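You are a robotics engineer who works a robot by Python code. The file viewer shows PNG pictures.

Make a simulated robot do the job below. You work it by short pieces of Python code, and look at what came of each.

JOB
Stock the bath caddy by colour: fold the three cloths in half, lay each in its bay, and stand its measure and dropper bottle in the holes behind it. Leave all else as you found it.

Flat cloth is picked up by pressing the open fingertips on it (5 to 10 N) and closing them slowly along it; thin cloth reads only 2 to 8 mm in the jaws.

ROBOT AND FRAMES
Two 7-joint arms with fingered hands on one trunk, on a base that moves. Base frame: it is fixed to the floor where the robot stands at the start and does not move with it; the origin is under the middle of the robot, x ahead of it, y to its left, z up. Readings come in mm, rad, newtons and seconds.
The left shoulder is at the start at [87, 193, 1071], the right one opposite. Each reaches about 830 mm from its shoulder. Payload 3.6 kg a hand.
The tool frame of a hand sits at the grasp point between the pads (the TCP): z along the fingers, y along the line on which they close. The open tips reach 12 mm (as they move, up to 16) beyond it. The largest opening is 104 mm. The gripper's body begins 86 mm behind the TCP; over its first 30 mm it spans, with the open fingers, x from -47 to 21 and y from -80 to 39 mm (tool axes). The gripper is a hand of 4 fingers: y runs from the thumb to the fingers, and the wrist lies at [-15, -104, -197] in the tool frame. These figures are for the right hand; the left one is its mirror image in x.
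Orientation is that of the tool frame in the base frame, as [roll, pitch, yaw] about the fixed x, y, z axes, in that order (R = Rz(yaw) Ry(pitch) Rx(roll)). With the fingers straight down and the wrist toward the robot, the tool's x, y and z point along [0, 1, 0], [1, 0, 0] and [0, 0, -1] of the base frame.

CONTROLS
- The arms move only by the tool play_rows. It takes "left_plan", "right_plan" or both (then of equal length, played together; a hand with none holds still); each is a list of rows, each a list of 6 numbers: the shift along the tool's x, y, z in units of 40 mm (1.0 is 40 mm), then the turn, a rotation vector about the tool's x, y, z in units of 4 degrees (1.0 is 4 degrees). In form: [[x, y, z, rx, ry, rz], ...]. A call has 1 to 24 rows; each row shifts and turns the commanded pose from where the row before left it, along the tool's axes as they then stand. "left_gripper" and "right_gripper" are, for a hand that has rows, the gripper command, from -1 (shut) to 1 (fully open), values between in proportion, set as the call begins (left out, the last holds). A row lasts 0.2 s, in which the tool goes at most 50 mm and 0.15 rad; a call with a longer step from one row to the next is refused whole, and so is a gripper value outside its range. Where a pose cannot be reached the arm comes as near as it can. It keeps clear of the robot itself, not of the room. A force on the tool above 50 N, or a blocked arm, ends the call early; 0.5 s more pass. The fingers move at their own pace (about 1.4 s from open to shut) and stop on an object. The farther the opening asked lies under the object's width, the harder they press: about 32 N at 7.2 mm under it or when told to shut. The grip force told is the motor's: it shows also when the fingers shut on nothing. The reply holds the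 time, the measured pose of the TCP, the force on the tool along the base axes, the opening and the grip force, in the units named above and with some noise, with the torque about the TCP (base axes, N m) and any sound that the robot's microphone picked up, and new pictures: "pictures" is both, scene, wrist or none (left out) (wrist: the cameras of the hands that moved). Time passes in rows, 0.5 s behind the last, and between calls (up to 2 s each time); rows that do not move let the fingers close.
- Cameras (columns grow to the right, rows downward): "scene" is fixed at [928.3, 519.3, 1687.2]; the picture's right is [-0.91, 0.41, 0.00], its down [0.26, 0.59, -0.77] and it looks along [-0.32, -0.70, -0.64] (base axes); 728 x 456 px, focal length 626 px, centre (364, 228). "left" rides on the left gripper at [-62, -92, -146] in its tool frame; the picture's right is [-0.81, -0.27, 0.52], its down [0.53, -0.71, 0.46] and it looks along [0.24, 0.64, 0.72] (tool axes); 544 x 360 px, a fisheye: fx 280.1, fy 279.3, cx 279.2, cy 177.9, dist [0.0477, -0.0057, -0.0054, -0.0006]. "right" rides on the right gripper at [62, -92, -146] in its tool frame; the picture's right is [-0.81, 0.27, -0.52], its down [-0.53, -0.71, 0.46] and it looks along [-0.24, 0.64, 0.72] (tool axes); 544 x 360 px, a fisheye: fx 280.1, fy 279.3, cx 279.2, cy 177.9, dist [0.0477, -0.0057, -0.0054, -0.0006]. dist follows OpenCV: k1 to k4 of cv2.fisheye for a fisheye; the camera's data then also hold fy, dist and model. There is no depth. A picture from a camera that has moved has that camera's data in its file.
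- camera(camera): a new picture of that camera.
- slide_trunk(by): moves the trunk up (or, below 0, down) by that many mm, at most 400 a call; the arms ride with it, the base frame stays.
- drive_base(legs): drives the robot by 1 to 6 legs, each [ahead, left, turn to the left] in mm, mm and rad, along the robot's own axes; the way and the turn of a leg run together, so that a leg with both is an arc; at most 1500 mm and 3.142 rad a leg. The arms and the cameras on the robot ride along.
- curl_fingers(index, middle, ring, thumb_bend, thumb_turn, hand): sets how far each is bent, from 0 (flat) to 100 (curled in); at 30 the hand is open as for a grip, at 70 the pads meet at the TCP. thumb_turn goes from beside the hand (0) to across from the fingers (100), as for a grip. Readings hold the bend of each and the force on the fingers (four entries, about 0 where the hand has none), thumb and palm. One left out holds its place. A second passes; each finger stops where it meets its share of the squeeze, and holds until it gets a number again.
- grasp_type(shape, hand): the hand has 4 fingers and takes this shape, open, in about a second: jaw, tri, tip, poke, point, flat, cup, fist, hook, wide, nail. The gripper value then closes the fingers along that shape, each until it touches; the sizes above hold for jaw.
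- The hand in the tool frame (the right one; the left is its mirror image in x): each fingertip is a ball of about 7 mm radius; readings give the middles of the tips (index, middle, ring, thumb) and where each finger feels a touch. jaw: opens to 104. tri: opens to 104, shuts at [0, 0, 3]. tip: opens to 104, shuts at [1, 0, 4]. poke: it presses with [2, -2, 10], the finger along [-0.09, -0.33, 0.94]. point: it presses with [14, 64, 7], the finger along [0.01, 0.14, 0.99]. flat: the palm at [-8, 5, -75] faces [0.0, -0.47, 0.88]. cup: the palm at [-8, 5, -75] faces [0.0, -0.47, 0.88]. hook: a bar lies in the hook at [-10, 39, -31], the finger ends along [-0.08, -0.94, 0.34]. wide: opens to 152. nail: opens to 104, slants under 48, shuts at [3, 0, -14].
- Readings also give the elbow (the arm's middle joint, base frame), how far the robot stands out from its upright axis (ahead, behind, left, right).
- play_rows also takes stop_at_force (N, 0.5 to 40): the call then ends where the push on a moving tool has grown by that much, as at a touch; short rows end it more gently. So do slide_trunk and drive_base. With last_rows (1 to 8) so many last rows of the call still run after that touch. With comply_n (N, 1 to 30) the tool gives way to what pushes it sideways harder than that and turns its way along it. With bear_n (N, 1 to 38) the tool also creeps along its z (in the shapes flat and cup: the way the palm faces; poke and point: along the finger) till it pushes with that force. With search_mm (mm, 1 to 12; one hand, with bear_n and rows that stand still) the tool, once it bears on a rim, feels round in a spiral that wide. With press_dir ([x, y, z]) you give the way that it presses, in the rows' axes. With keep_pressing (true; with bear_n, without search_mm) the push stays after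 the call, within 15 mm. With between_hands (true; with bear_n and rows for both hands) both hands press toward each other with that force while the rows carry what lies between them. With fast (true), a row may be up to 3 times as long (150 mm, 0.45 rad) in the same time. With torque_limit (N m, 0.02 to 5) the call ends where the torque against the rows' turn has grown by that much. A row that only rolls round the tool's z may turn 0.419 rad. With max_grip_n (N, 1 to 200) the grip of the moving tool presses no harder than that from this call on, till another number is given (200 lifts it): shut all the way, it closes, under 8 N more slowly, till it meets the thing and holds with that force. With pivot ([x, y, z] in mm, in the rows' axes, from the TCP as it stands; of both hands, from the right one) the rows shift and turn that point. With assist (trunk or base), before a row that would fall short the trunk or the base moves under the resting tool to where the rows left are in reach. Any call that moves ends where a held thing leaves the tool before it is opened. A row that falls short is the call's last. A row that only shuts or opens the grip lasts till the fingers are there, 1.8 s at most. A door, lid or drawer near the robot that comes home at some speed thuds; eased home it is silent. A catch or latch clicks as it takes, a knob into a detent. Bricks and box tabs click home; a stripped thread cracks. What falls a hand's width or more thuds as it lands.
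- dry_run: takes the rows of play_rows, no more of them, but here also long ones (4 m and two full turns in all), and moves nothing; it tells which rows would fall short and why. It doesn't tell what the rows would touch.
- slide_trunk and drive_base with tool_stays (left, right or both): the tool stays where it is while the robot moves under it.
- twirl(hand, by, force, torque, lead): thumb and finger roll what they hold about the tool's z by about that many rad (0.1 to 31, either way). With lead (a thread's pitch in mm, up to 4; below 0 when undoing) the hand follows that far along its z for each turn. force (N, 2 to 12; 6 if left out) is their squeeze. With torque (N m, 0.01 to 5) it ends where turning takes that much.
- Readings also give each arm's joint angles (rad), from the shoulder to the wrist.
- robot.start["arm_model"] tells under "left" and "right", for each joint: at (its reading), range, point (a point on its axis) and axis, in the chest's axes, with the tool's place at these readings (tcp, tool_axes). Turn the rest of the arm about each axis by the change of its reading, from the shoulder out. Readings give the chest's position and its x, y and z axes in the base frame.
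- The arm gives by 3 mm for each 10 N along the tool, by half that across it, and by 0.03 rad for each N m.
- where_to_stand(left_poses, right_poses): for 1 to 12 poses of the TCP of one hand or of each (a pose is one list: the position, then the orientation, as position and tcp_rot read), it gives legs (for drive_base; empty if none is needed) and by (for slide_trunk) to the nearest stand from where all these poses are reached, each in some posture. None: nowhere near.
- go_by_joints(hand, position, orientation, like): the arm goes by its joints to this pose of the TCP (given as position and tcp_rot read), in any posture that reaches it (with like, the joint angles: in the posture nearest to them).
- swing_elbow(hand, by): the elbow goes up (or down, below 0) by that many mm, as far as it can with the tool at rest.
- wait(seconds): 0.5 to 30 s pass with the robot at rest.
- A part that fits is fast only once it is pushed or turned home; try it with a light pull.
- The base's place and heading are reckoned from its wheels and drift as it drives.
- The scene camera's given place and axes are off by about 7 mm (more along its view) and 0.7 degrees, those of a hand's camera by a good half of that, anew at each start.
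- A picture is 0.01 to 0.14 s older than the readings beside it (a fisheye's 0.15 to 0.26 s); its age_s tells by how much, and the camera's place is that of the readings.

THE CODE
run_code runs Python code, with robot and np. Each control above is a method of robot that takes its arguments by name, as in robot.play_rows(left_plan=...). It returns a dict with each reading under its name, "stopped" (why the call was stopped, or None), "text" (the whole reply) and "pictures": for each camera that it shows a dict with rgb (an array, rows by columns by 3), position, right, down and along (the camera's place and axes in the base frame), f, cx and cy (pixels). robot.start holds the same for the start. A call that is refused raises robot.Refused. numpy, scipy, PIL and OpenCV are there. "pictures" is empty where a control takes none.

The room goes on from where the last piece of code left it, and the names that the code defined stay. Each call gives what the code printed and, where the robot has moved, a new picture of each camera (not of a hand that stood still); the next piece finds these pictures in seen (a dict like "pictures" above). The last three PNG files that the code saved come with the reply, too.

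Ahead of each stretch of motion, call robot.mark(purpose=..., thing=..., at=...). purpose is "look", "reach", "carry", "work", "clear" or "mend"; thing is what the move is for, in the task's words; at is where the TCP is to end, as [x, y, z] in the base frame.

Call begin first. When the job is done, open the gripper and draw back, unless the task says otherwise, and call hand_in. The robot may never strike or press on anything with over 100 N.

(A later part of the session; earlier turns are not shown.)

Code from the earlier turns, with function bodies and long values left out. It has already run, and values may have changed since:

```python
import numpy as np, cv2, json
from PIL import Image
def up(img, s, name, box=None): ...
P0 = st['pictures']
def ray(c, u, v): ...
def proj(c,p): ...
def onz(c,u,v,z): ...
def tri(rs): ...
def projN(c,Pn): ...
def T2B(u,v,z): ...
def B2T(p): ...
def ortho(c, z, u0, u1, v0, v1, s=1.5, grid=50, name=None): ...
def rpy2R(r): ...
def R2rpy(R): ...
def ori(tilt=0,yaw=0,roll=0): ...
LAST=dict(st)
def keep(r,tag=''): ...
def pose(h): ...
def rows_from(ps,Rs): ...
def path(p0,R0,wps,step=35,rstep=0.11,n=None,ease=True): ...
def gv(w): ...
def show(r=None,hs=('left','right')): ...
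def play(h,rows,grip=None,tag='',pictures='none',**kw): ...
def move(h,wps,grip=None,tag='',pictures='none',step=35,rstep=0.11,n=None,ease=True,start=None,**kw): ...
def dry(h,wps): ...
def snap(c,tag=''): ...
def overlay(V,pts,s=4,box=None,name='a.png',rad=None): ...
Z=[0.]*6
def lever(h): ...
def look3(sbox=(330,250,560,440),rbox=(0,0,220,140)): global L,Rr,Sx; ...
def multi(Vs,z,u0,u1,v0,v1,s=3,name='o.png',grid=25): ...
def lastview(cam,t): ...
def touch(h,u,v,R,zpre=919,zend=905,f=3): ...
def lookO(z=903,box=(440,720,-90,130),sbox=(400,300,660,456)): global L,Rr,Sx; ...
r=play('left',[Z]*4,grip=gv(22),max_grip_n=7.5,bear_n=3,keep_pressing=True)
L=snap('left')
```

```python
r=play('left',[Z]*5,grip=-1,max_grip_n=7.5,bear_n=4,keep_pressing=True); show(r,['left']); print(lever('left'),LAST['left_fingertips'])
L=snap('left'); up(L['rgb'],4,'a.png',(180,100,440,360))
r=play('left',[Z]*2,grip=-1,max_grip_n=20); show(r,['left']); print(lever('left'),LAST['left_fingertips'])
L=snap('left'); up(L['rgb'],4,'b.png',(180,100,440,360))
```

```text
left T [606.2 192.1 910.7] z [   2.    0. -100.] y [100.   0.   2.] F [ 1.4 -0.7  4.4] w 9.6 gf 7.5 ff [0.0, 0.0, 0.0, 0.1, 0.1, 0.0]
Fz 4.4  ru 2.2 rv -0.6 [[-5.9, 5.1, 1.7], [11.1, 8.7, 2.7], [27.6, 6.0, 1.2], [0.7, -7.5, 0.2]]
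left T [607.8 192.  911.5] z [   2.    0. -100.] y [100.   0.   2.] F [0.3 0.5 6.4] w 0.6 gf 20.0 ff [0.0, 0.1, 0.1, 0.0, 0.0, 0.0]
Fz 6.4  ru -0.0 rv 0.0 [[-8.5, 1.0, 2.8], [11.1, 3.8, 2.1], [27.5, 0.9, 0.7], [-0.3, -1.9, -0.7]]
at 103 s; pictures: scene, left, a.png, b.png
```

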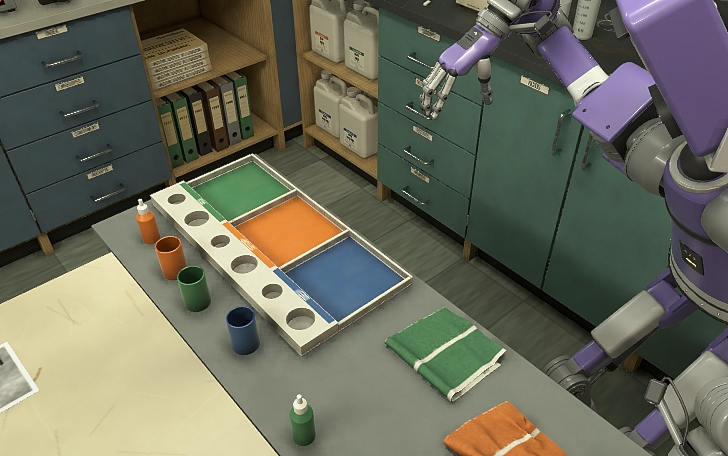

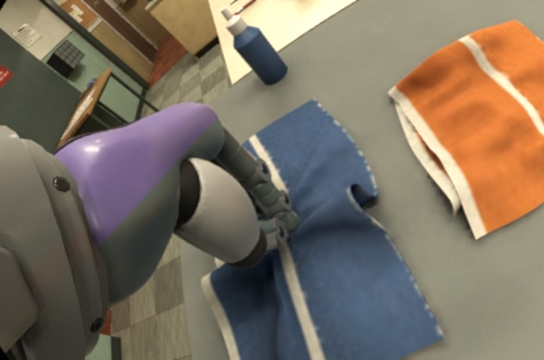

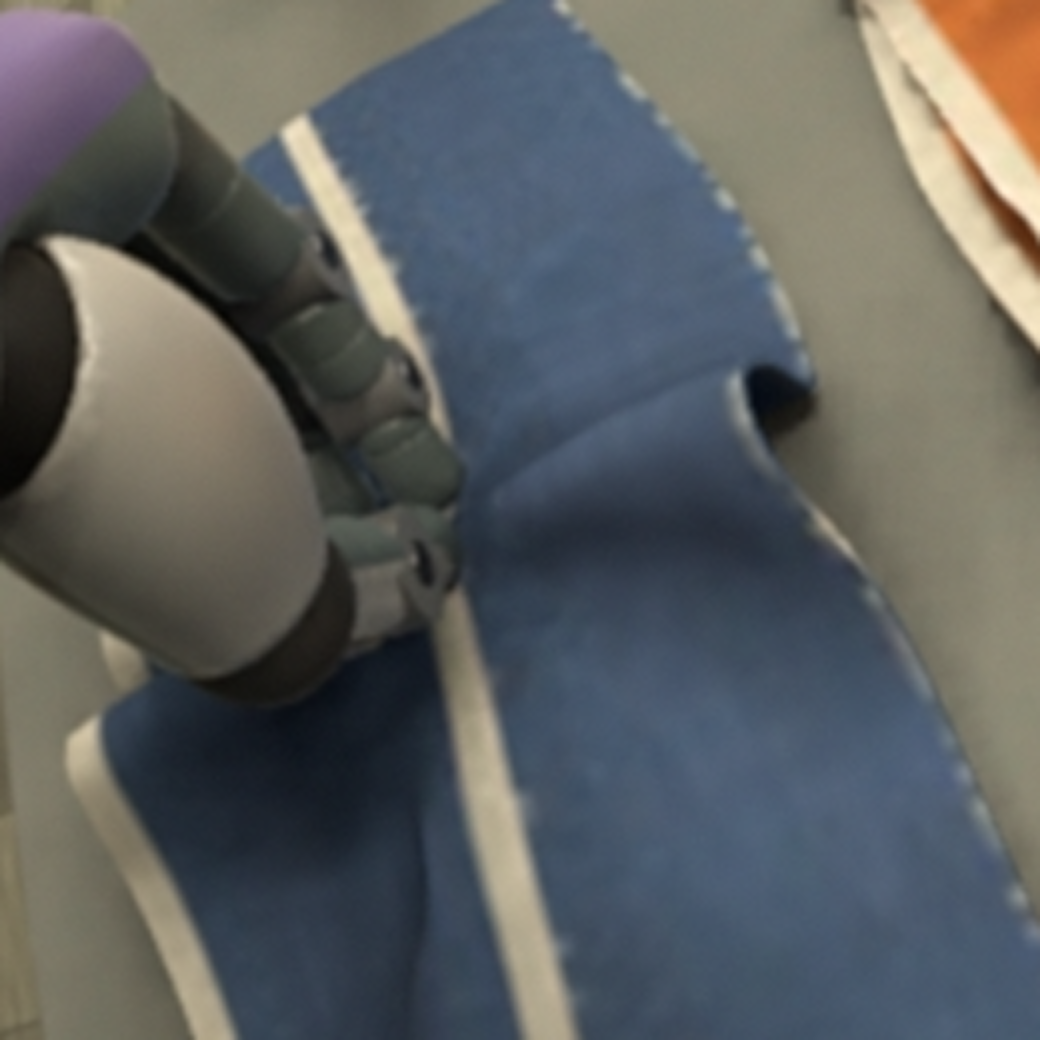

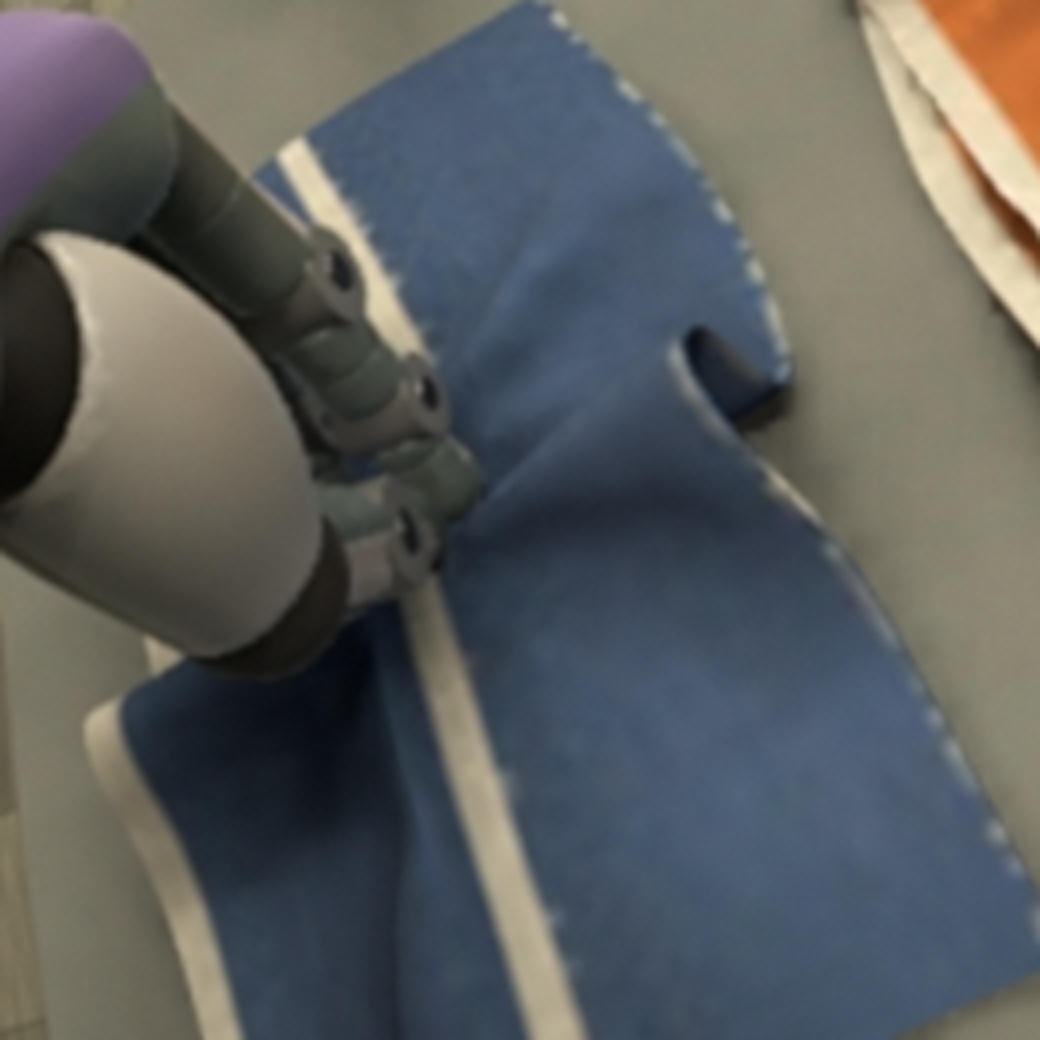

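```python
ortho(L,901.5,440,780,100,310,s=2.6,grid=25,name='o.png')
robot.mark(purpose="work",thing="blue cloth",at=T2B(590,192,1055).tolist())
r=move('left',[(T2B(607,192,945),ori(1))],step=9,ease=False); show(r,['left'])
L=snap('left'); up(L['rgb'],2,'a.png')
```

```text
left T [606.  192.6 942.6] z [   1.    0. -100.] y [100.   0.   1.] F [ 0.3 -0.1 -0.2] w 0.1 gf 20.2 ff [0.1, 0.0, 0.1, 0.0, 0.1, 0.0]
at 104 s; pictures: scene, left, o.png, a.png
```

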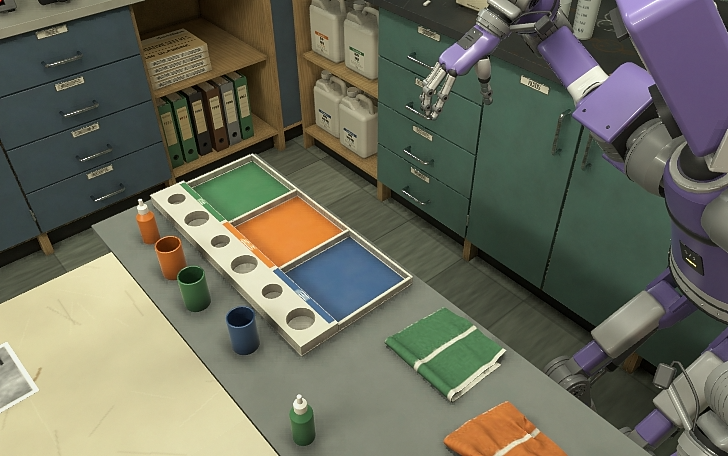

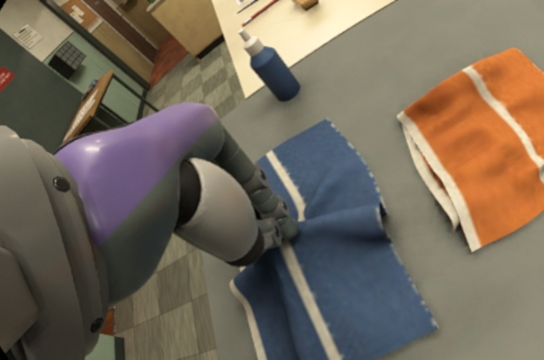

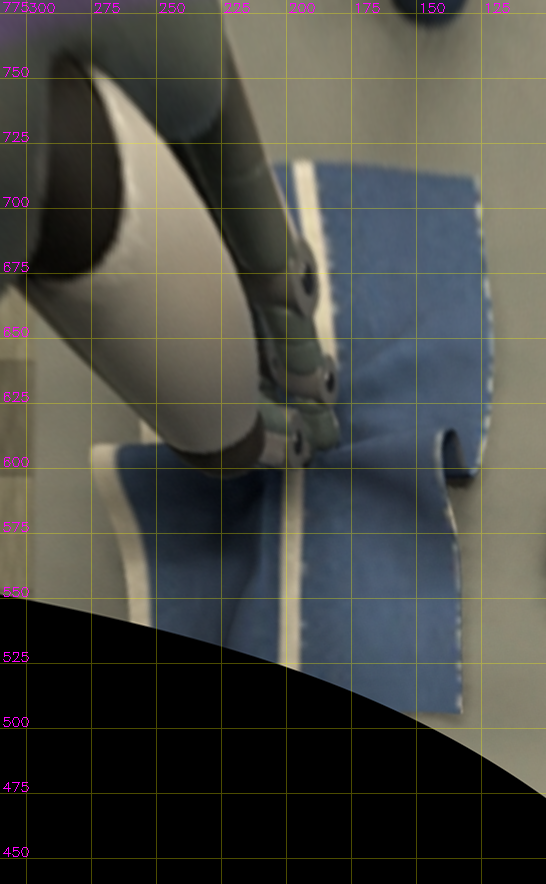

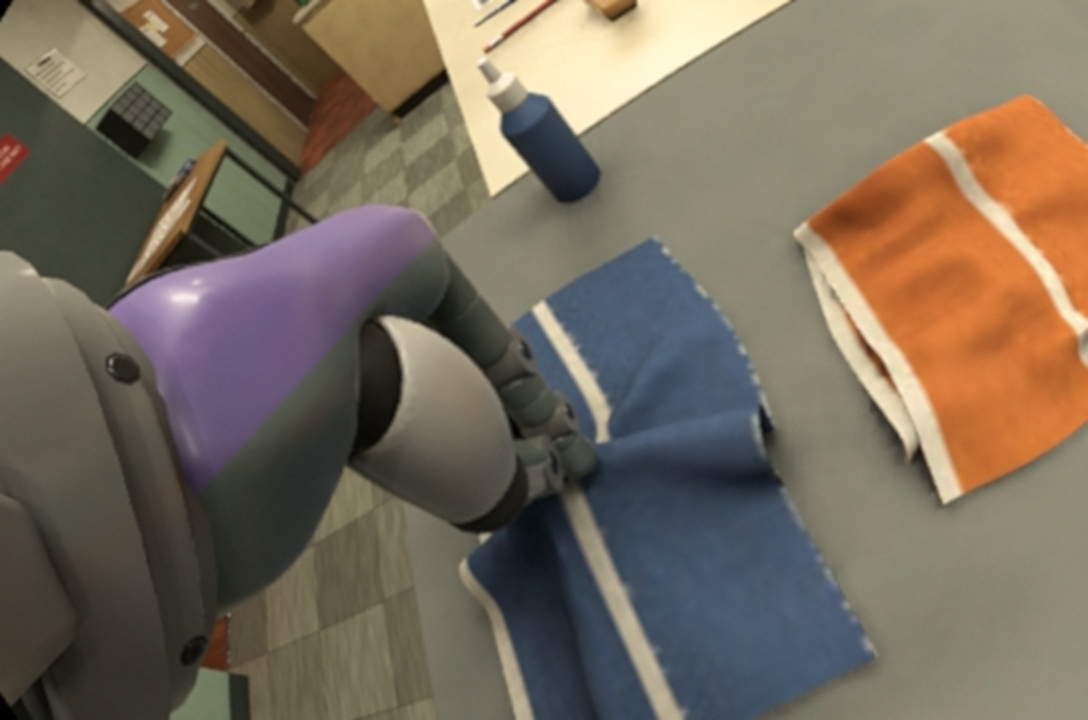

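```python
r=move('left',[(T2B(606,192,1000),ori(0)),(T2B(595,185,1062),ori(0))],step=18,pictures='wrist',tag='b hang'); show(r,['left'])
L=snap('left'); up(L['rgb'],3,'l.png')
```

```text
left T [ 597.6  185.1 1061.8] z [   0.   -0. -100.] y [100.   0.   0.] F [ 0.   0.  -0.1] w 0.1 gf 19.8 ff [0.1, 0.1, 0.0, 0.0, 0.0, 0.1]
at 106 s; pictures: scene, left, l.png
```

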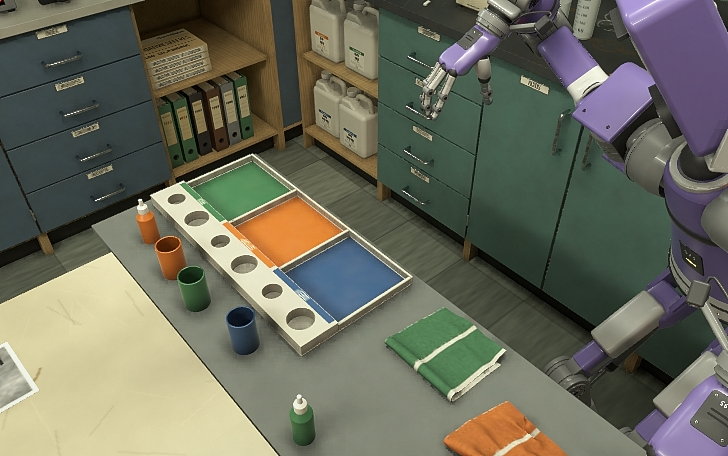

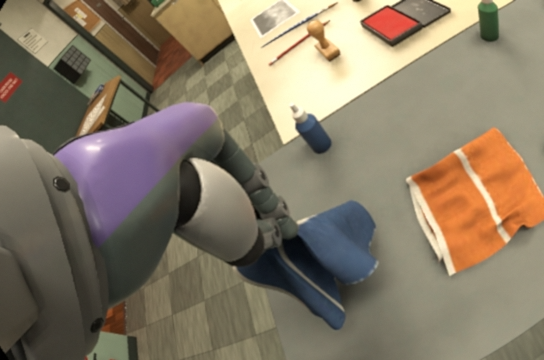

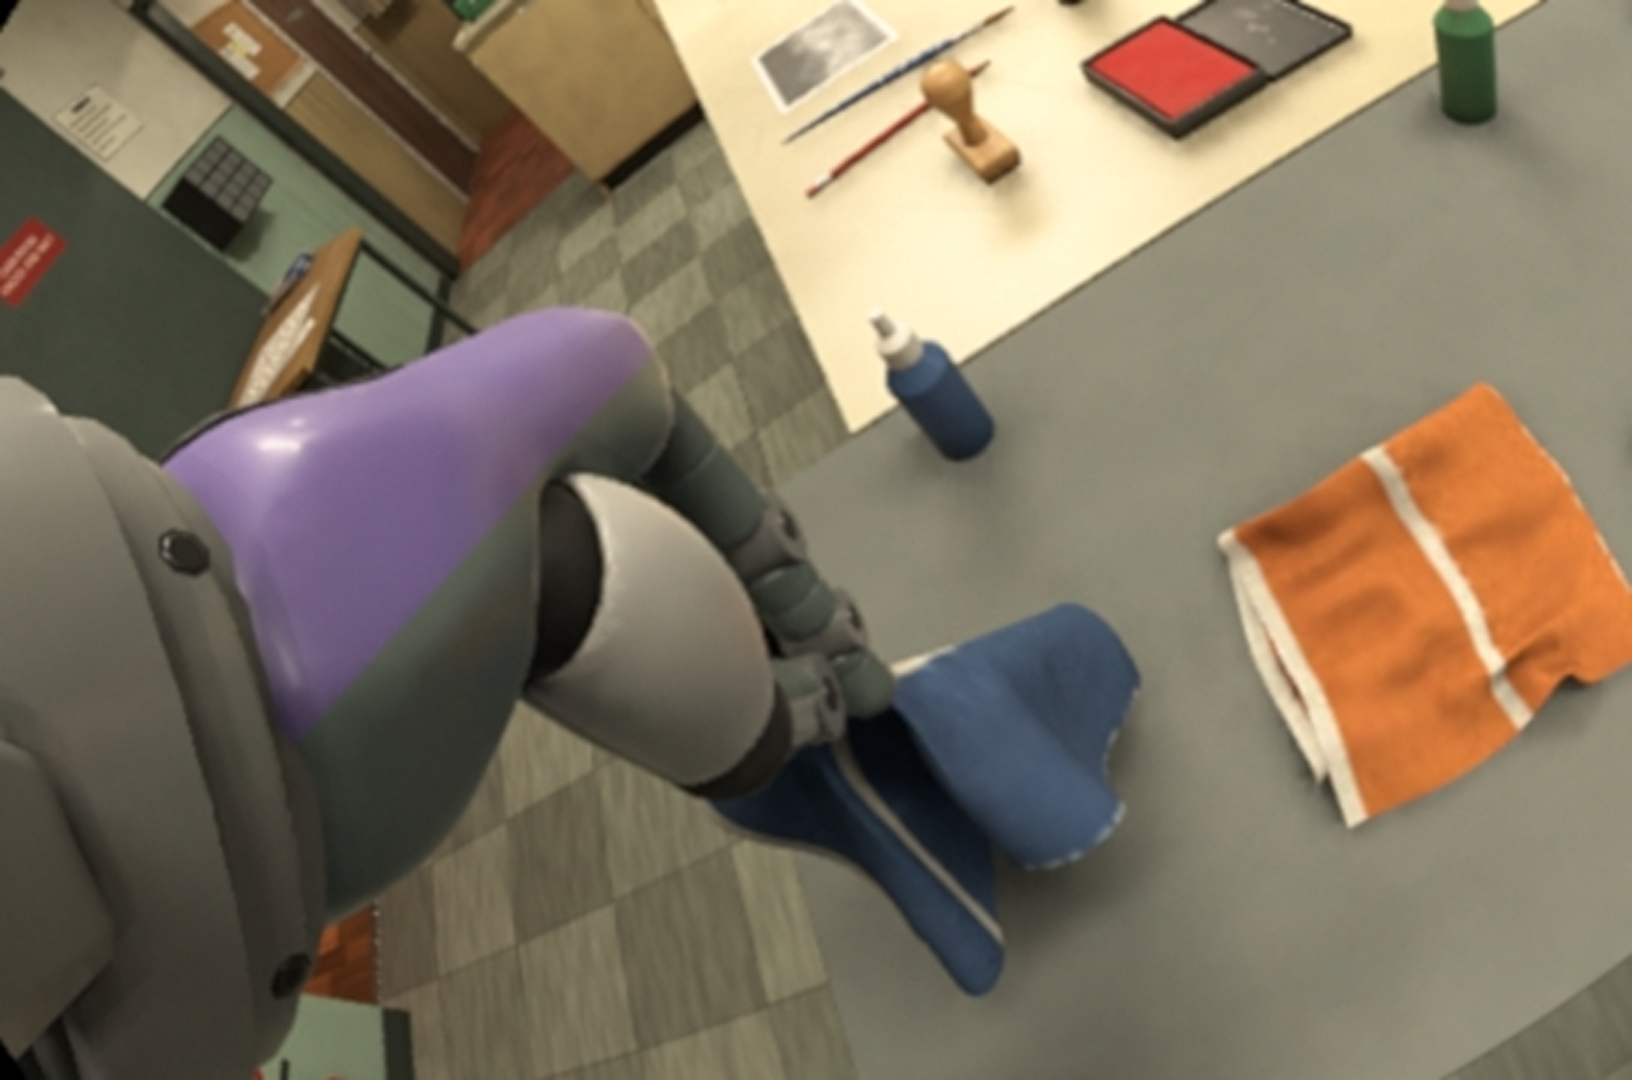

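```python
wps=[(T2B(500,190,1052),ori(-8)),(T2B(470,190,1030),ori(-14)),(T2B(500,190,1000),ori(-18)),(T2B(570,190,955),ori(-24)),(T2B(630,190,928),ori(-28))]
print(dry('left',wps))
robot.mark(purpose="work",thing="blue cloth",at=T2B(630,190,928).tolist())
r=move('left',wps[:4],step=18,pictures='wrist',tag='b lay'); show(r,['left'])
L=snap('left'); up(L['rgb'],3,'l.png')
```

```text
every row is in reach
left fingertips at the last pose, as now bent (base frame): [[546.0, 355.0, 927.0], [546.0, 372.0, 922.0], [538.0, 388.0, 927.0], [546.0, 365.0, 929.0]]
STOPPED: stopped in row 11 (left hand): the held thing left the tool; the commanded pose is now the measured one
left T [ 468.5  190.8 1028.4] z [-25.   0. -97.] y [ 97.  -0. -25.] F [-0.2  0.3  0.8] w 0.1 gf 20.0 ff [0.0, 0.0, 0.0, 0.0, 0.1, 0.0]
at 111 s; pictures: scene, left, l.png
```

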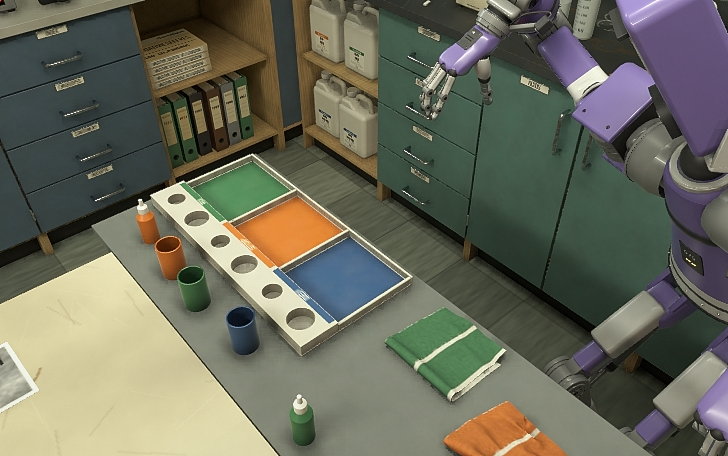

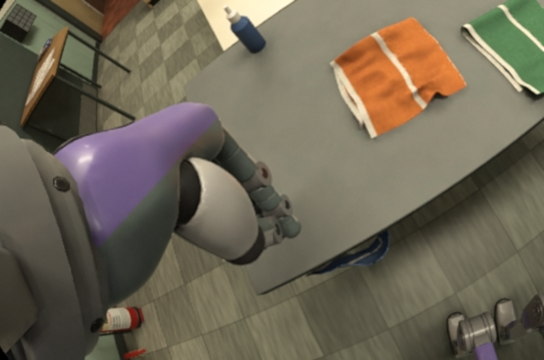

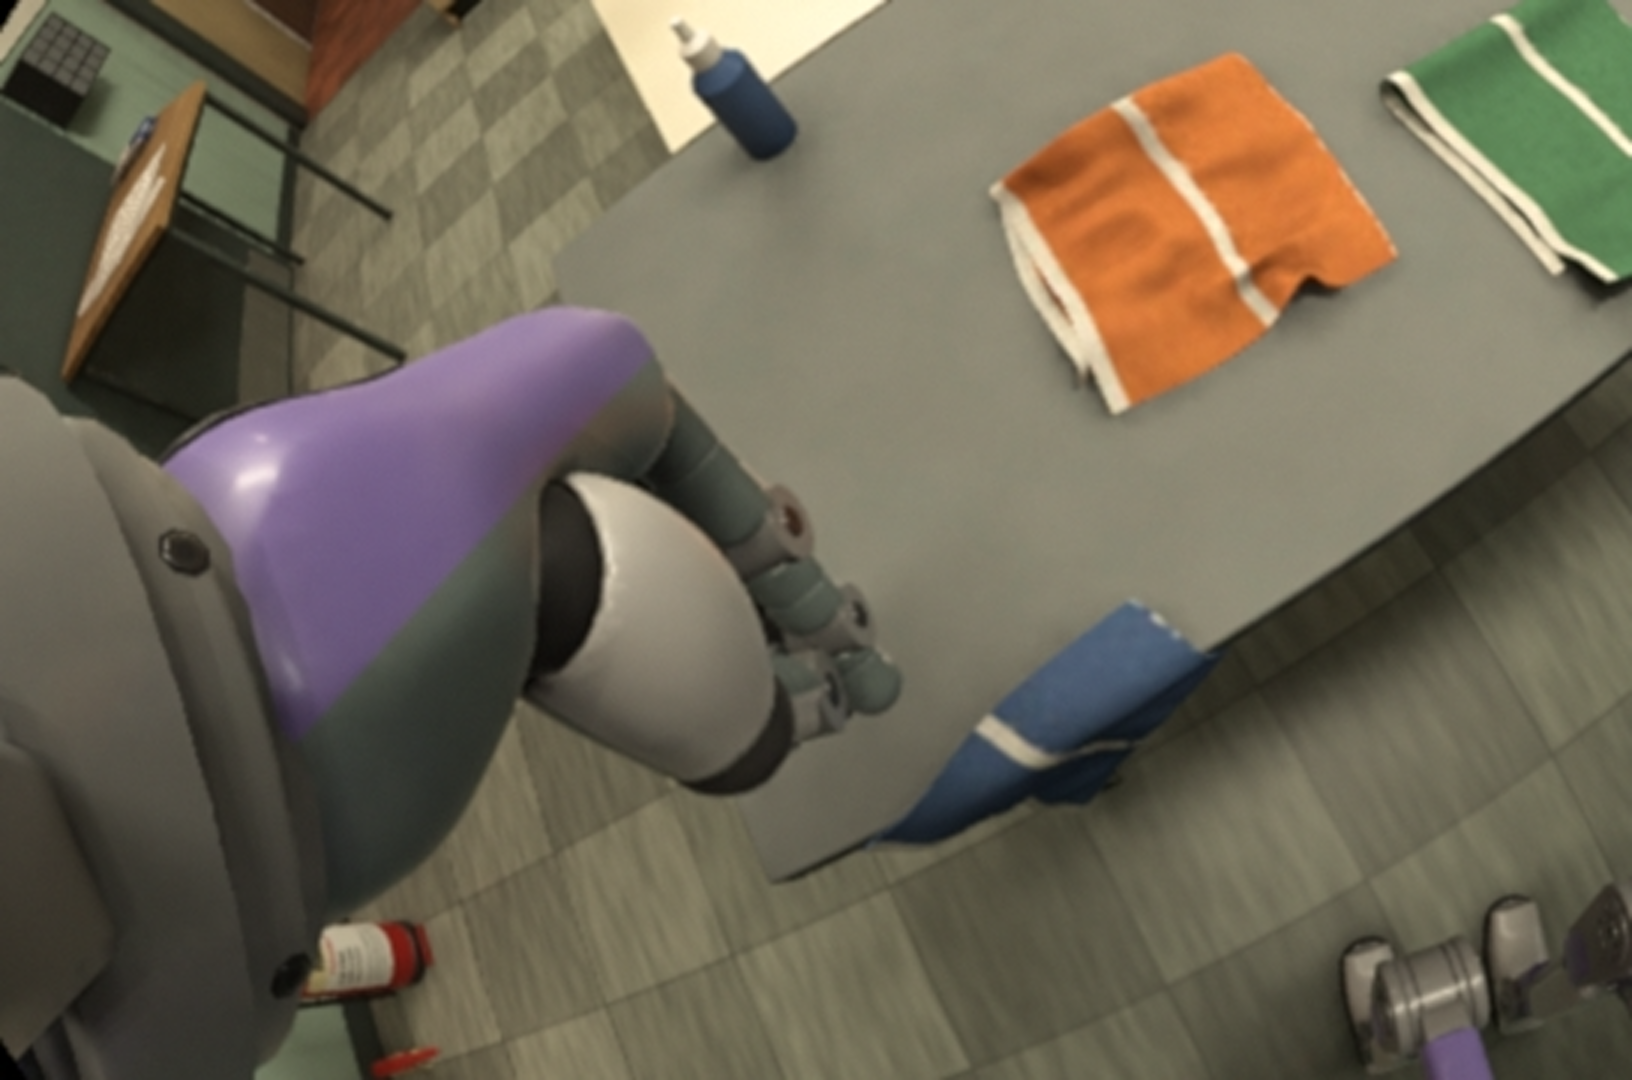

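```python
r=keep(robot.wait(seconds=1.0)); print(r['text'])
L=snap('left'); Rr=snap('right'); Sx=snap('scene'); up(L['rgb'],3,'l.png'); up(Rr['rgb'],3,'r.png')
```

```text
clock: 113.6
left_position: [394.0, 318.0, 1028.2]
left_tcp_rot: [-2.885, 0.0, 1.858]
left_force: [-0.2, 0.3, -0.3]
left_mean force: [-0.02, -0.12, 0.08]
left_torque: [0.02, 0.01, -0.02]
left_grip_width: 0.1
left_grip_force: 19.9
left_shape: jaw
left_bend: [72.0, 70.0, 71.0, 72.0, 100.0]
left_finger forces: [0.0, 0.0, 0.0, 0.0, 0.0, 0.0]
left_fingertips: [[-2.7, -2.0, 2.4], [11.3, 5.3, 4.8], [28.2, 3.7, 0.1], [4.8, 0.6, -0.8]]
left_joint angles: [2.409, 1.391, -1.176, 2.166, 1.62, -1.874, 1.031]
left_elbow: [167.9, 495.0, 1105.3]
right_position: [347.5, -336.8, 1104.7]
right_tcp_rot: [-3.141, -0.001, 1.57]
right_force: [0.2, -0.8, -0.3]
right_mean force: [-0.16, -0.21, -0.1]
right_torque: [-0.04, 0.04, -0.01]
right_grip_width: 103.8
right_grip_force: 0.1
right_shape: jaw
right_bend: [30.0, 30.0, 30.0, 30.0, 97.0]
right_finger forces: [0.0, 0.0, 0.0, 0.0, 0.0, 0.0]
right_fingertips: [[6.2, 58.0, 2.9], [-11.4, 59.0, 4.7], [-28.2, 59.5, 0.1], [-0.1, -59.5, 2.3]]
right_joint angles: [1.442, 1.805, -0.003, 2.208, -1.269, 1.592, -2.525]
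right_elbow: [52.3, -496.7, 1141.6]
trunk travel left (down, up): [-300.0, 236.0]
robot x, y, heading: [-2.9, -1.1, -0.001]
stands out: [458.0, 284.0, 564.0, 570.0]
chest position: [69.5, -1.0, 1080.6]
chest axes: [[0.8266, 0.0, -0.5627], [0.0, 1.0, 0.0], [0.5627, 0.0, 0.8266]]
at 114 s; pictures: scene, l.png, r.png
```

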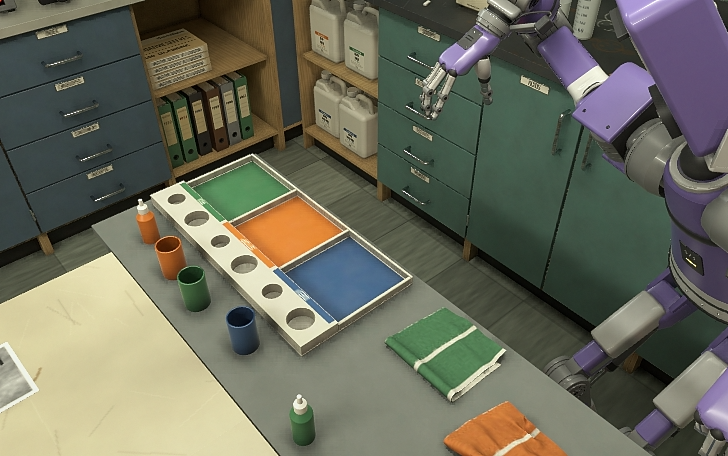

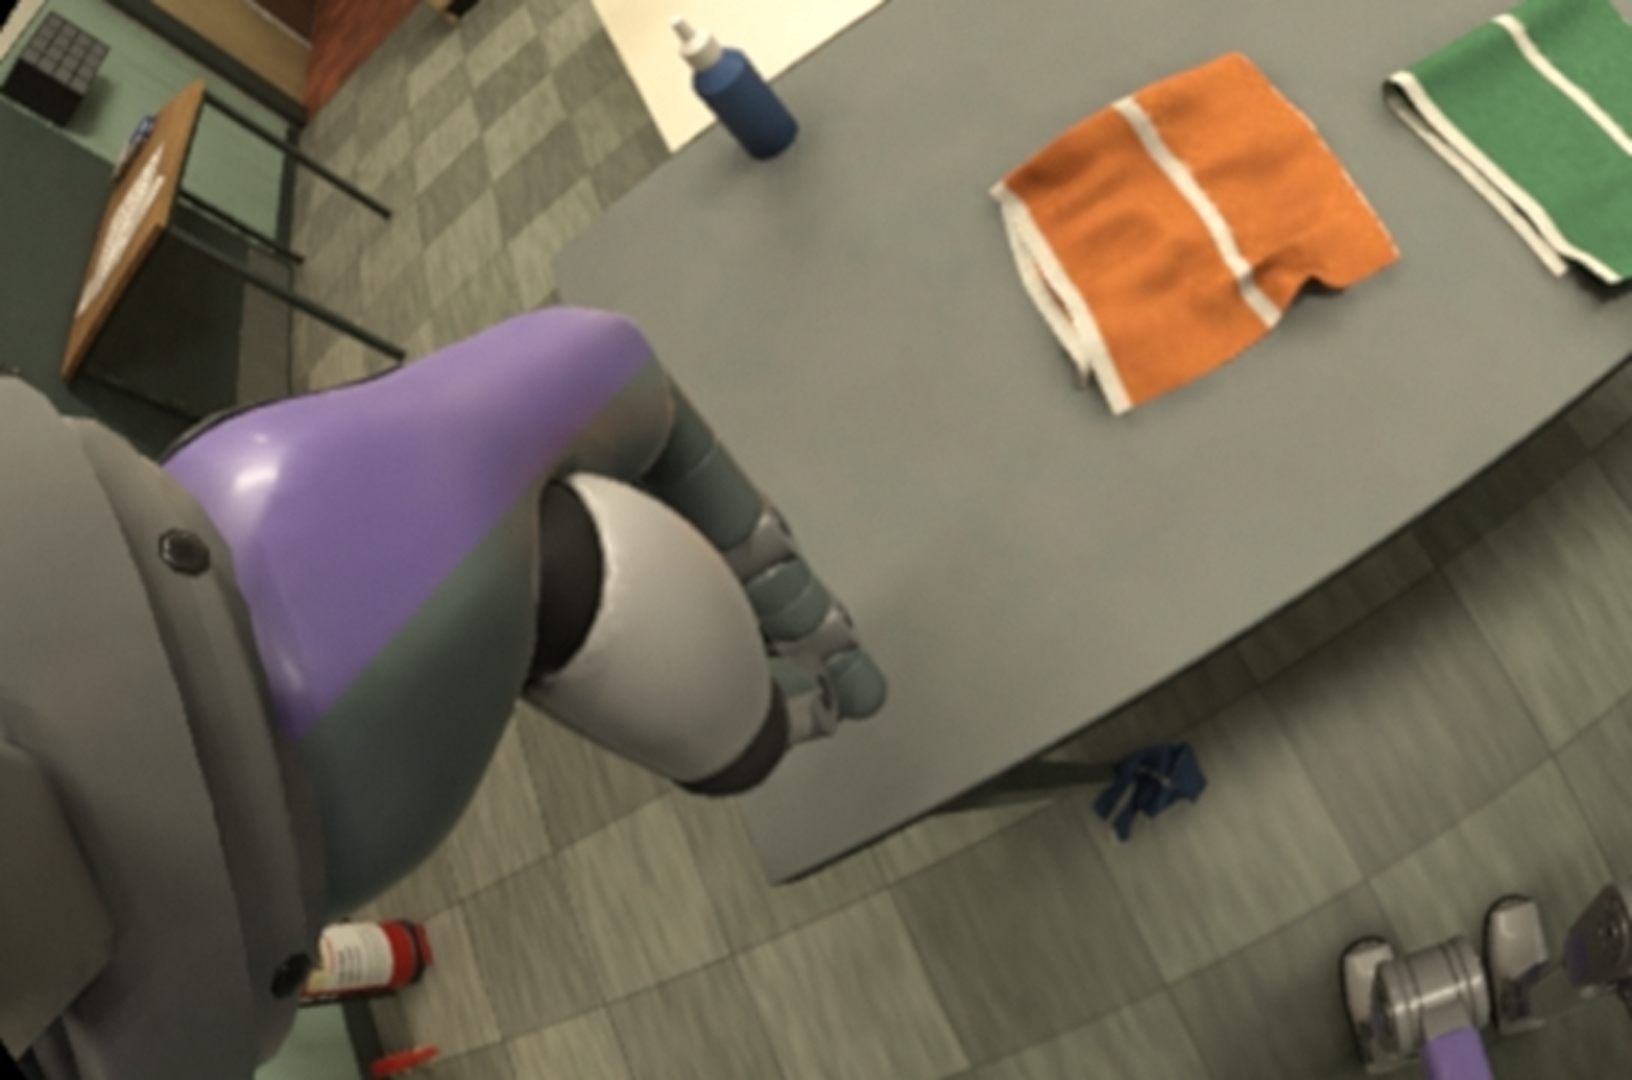

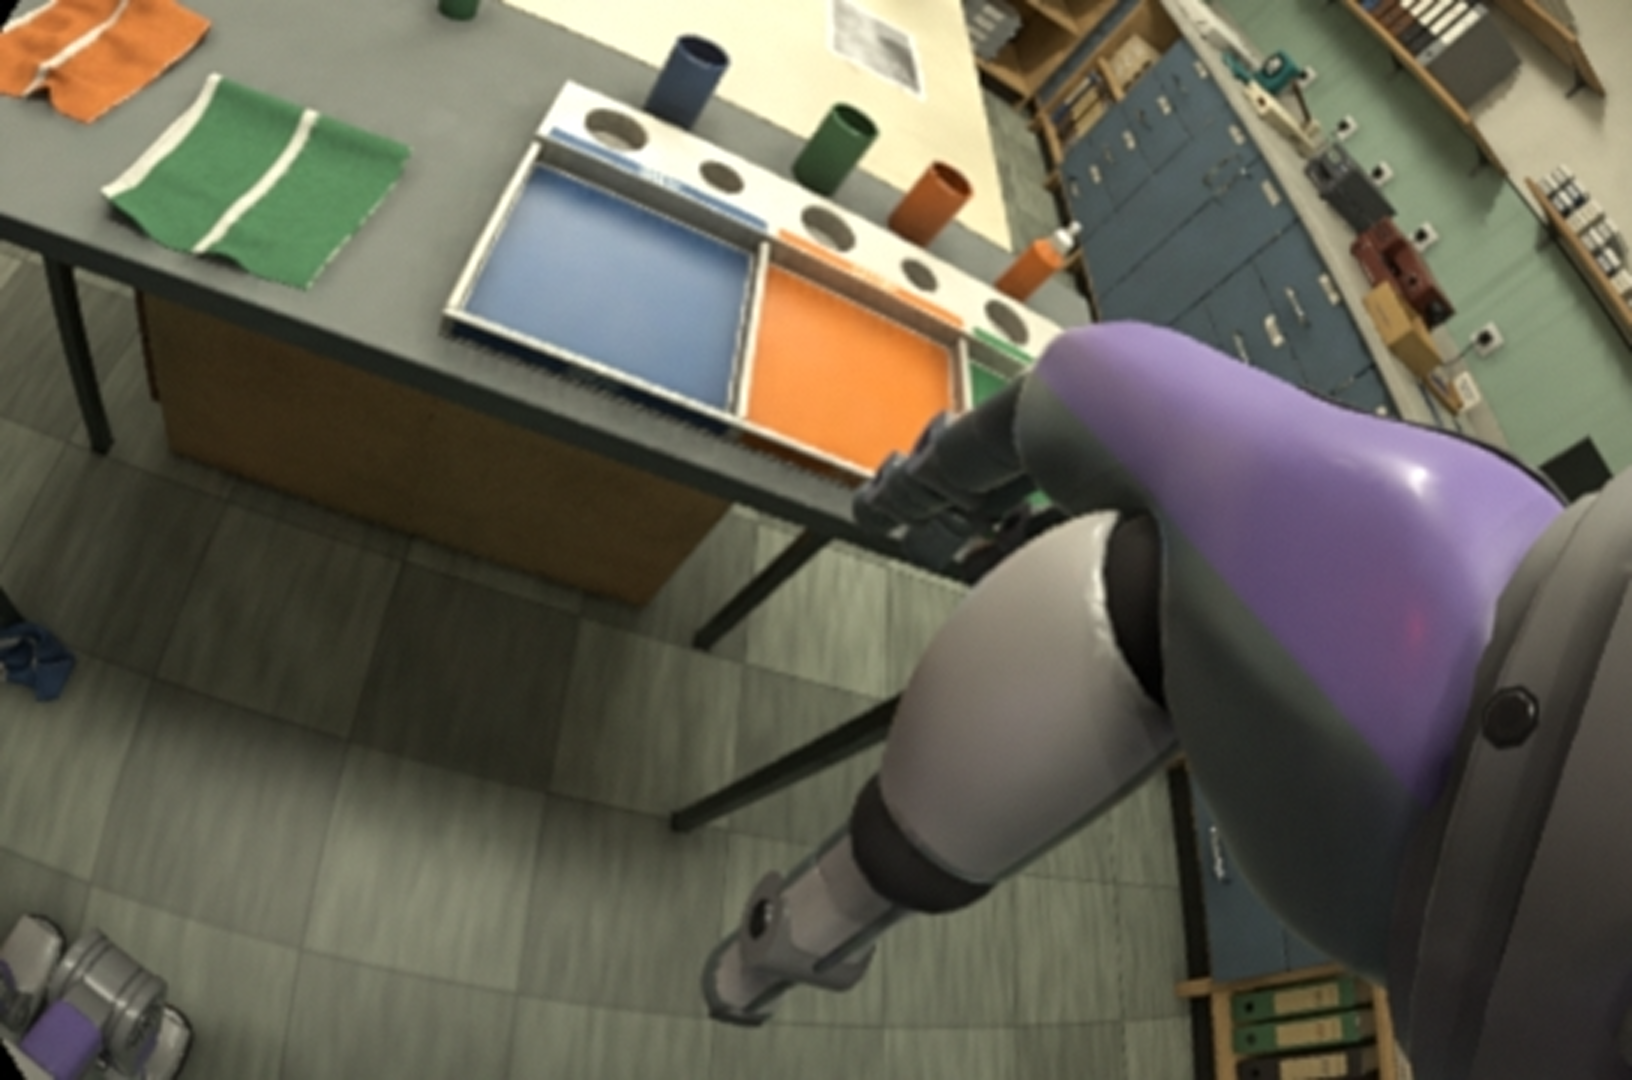

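```python
for z in (0,20):
    print(z,'L centre',B2T(onz(L,1152/3,782/3,z)),[B2T(onz(L,a/3,b/3,z)) for a,b in [(1093,805),(1122,840),(1205,783),(1187,743),(1130,755)]])
    print('R',[B2T(onz(Rr,a/3,b/3,z)) for a,b in [(75,660),(52,700),(35,622)]])
print('leg foot',B2T(onz(P0['right'],12/3,628/3,0)), 'other legs',B2T(onz(P0['right'],102/3,450/3,0)),B2T(onz(P0['right'],678/3,826/3,0)),B2T(onz(P0['right'],700/3,642/3,0)))
print('wheel',B2T(onz(L,1365/3,945/3,60)),B2T(onz(L,1515/3,900/3,60)))
ortho(L,10,200,700,-100,400,s=2,name='o.png'); up(L['rgb'],10,'a.png',(330,220,430,300))
c=T2B(430,215,25)
for yaw in (0,-45,45,-90):
  for tl in (0,-28):
    for h in ('left','right'):
        res=robot.where_to_stand(**{h+'_poses':[list(map(float,np.r_[c,R2rpy(ori(tl,yaw))]))]})
        print(h,yaw,tl,res['text'][:300])
```

```text
0 L centre [445.1 220.2   0. ] [array([457.1, 306.9,   0. ]), array([394.9, 294.2,   0. ]), array([407.6, 158.1,   0. ]), array([467.5, 152.6,   0. ]), array([492.8, 228.7,   0. ])]
R [array([460.6, 150.8,   0. ]), array([394.8, 162.7,   0. ]), array([491.1, 234.6,   0. ])]
20 L centre [444.6 218.7  20. ] [array([456.4, 303.9,  20. ]), array([395.3, 291.5,  20. ]), array([407.8, 157.6,  20. ]), array([466.6, 152.2,  20. ]), array([491.5, 227. ,  20. ])]
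R [array([455.9, 143. ,  20. ]), array([391.1, 154.7,  20. ]), array([485.9, 225.4,  20. ])]
leg foot [472.7 266.8  -0. ] other legs [789.1 261.    0. ] [ 466.9 -790.6    0. ] [ 793.4 -793.1    0. ]
wheel [120.2  76.6  60. ] [  62.4 -117.5   60. ]
left 0 0 legs: [[75.0, 75.0, 0.0]]
by: -300.0
right 0 0 legs: [[0.0, 450.0, 0.0]]
by: -300.0
left 0 -28 legs: [[75.0, 75.0, 0.0]]
by: -300.0
right 0 -28 legs: [[75.0, 525.0, 0.0]]
by: -300.0
left -45 0 legs: [[75.0, 150.0, 0.0]]
by: -300.0
right -45 0 legs: [[0.0, 525.0, 0.0]]
by: -300.0
left -45 -28 legs: [[75.0, 75.0, 0.0]]
by: -300.0
right -45 -28 legs: [[75.0, 525.0, 0.0]]
by: -300.0
left 45 0 legs: [[75.0, 0.0, 0.0]]
by: -300.0
right 45 0 legs: [[0.0, 300.0, 0.0], [0.0, 0.0, 0.262]]
by: -300.0
left 45 -28 legs: [[75.0, 75.0, 0.0]]
by: -300.0
right 45 -28 legs: [[75.0, 450.0, 0.0], [0.0, 0.0, 0.262]]
by: -300.0
left -90 0 legs: [[75.0, 225.0, 0.0]]
by: -300.0
right -90 0 legs: [[150.0, 600.0, 0.0]]
by: -300.0
left -90 -28 legs: [[75.0, 75.0, 0.0]]
by: -300.0
right -90 -28 legs: [[75.0, 525.0, 0.0]]
by: -300.0
at 114 s; pictures: scene, o.png, a.png
```

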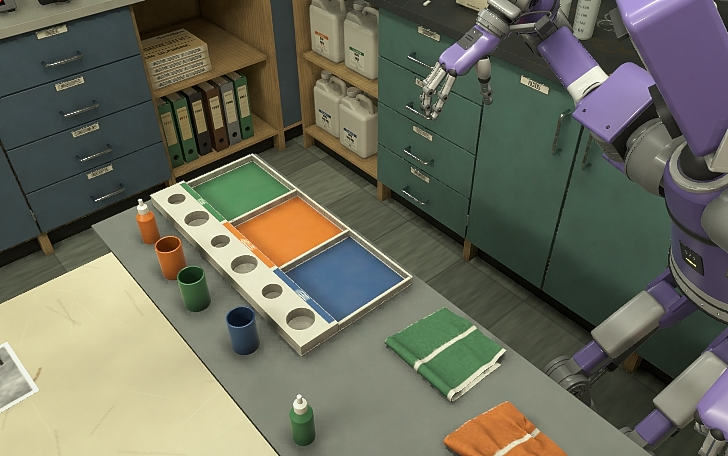

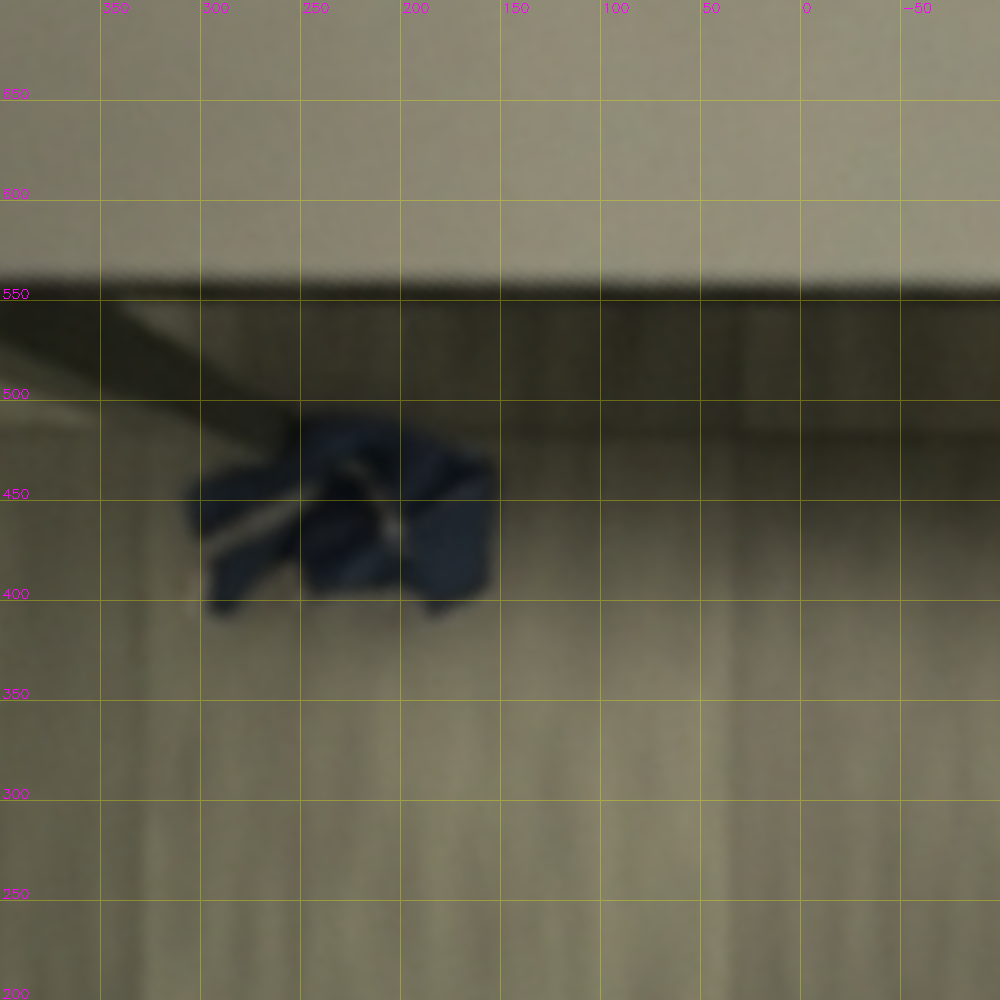

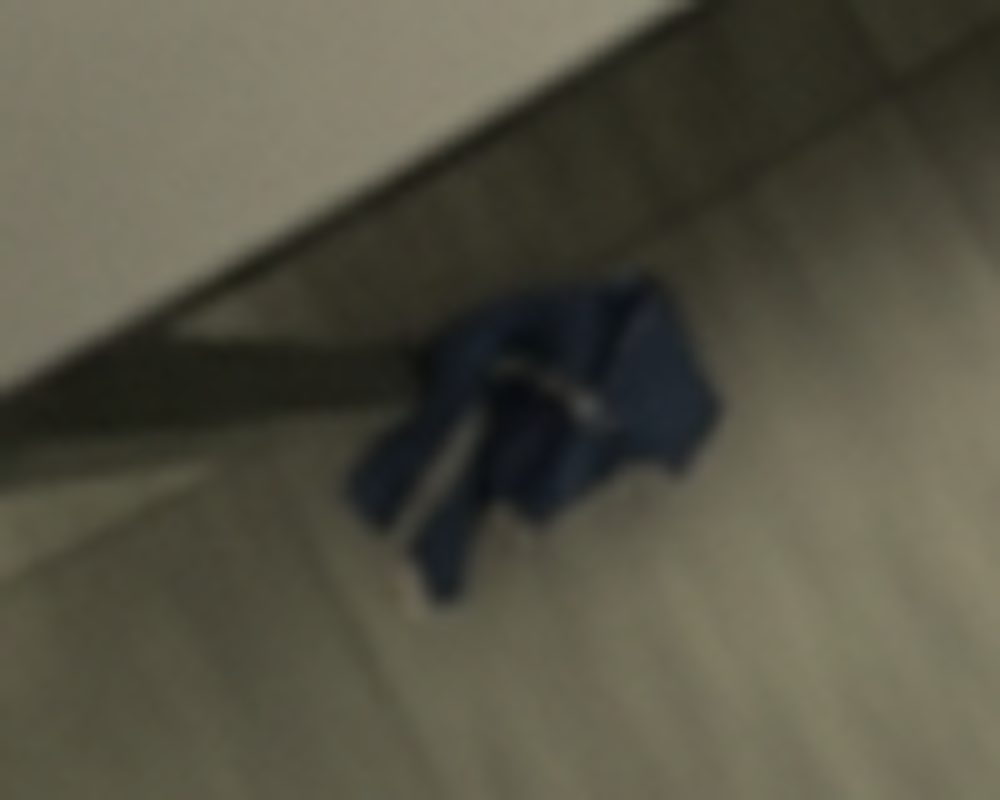

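```python
print('green cabinet feet',[B2T(onz(Sx,a,b,0)) for a,b in [(383,200),(467,260),(630,372),(310,147)]])
print('blue cabinet feet',[B2T(onz(Sx,a,b,0)) for a,b in [(47,254),(281,149),(172,182)]])
print('desk legs',[B2T(onz(L,a/3,b/3,0)) for a,b in [(390,216),(300,262),(403,357)]],'extinguisher',B2T(onz(L,425/3,950/3,0)))
up(Sx['rgb'],4,'s.png',(440,0,728,456))
fl=[ortho(V,0,-900,1500,-1500,1900,s=0.26,grid=200) for V in (L,Rr)]
Image.fromarray(np.hstack(fl)).save('o.png')
import re
def stand(h,p,R):
    res=robot.where_to_stand(**{h+'_poses':[list(map(float,np.r_[p,R2rpy(R)]))]})
    return res.get('legs'),res.get('by')
Rb=lambda tl,yaw=0: ori(tl,yaw-16.6)
for tl in (-20,0,15):
  print('tilt',tl)
  for x in range(150,701,50):
    print(x,''.join('O' if stand('left',np.array([x,y,15.]),Rb(tl))[0]==[] else '.' for y in range(500,-101,-50)))
```

```text
green cabinet feet [array([ -468.3, -1376.5,    -0. ]), array([-457.1, -871.1,    0. ]), array([-457. , -156.5,    0. ]), array([ -485.2, -1932.4,     0. ])]
blue cabinet feet [array([  783.2, -1992.9,     0. ]), array([ -366.2, -2011.6,     0. ]), array([  172.2, -2111.4,     0. ])]
desk legs [array([2934.2, 1349.8,    0. ]), array([3259.5, 1877.8,    0. ]), array([2239.4, 1357.3,    0. ])] extinguisher [ 733.9 1699.9    0. ]
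tilt -20
150 .....O.......
200 .....OO......
250 .....OOO.....
300 .......O.....
350 .............
400 .............
450 .............
500 .............
550 .............
600 .............
650 .............
700 .............
tilt 0
150 .............
200 .....O.......
250 .....OO......
300 .....OOO.....
350 ......OO.....
400 .............
450 .............
500 .............
550 .............
600 .............
650 .............
700 .............
tilt 15
150 .............
200 .............
250 .............
300 .............
350 .............
400 .............
450 .............
500 .............
550 .............
600 .............
650 .............
700 .............
at 114 s; pictures: scene, s.png, o.png
```

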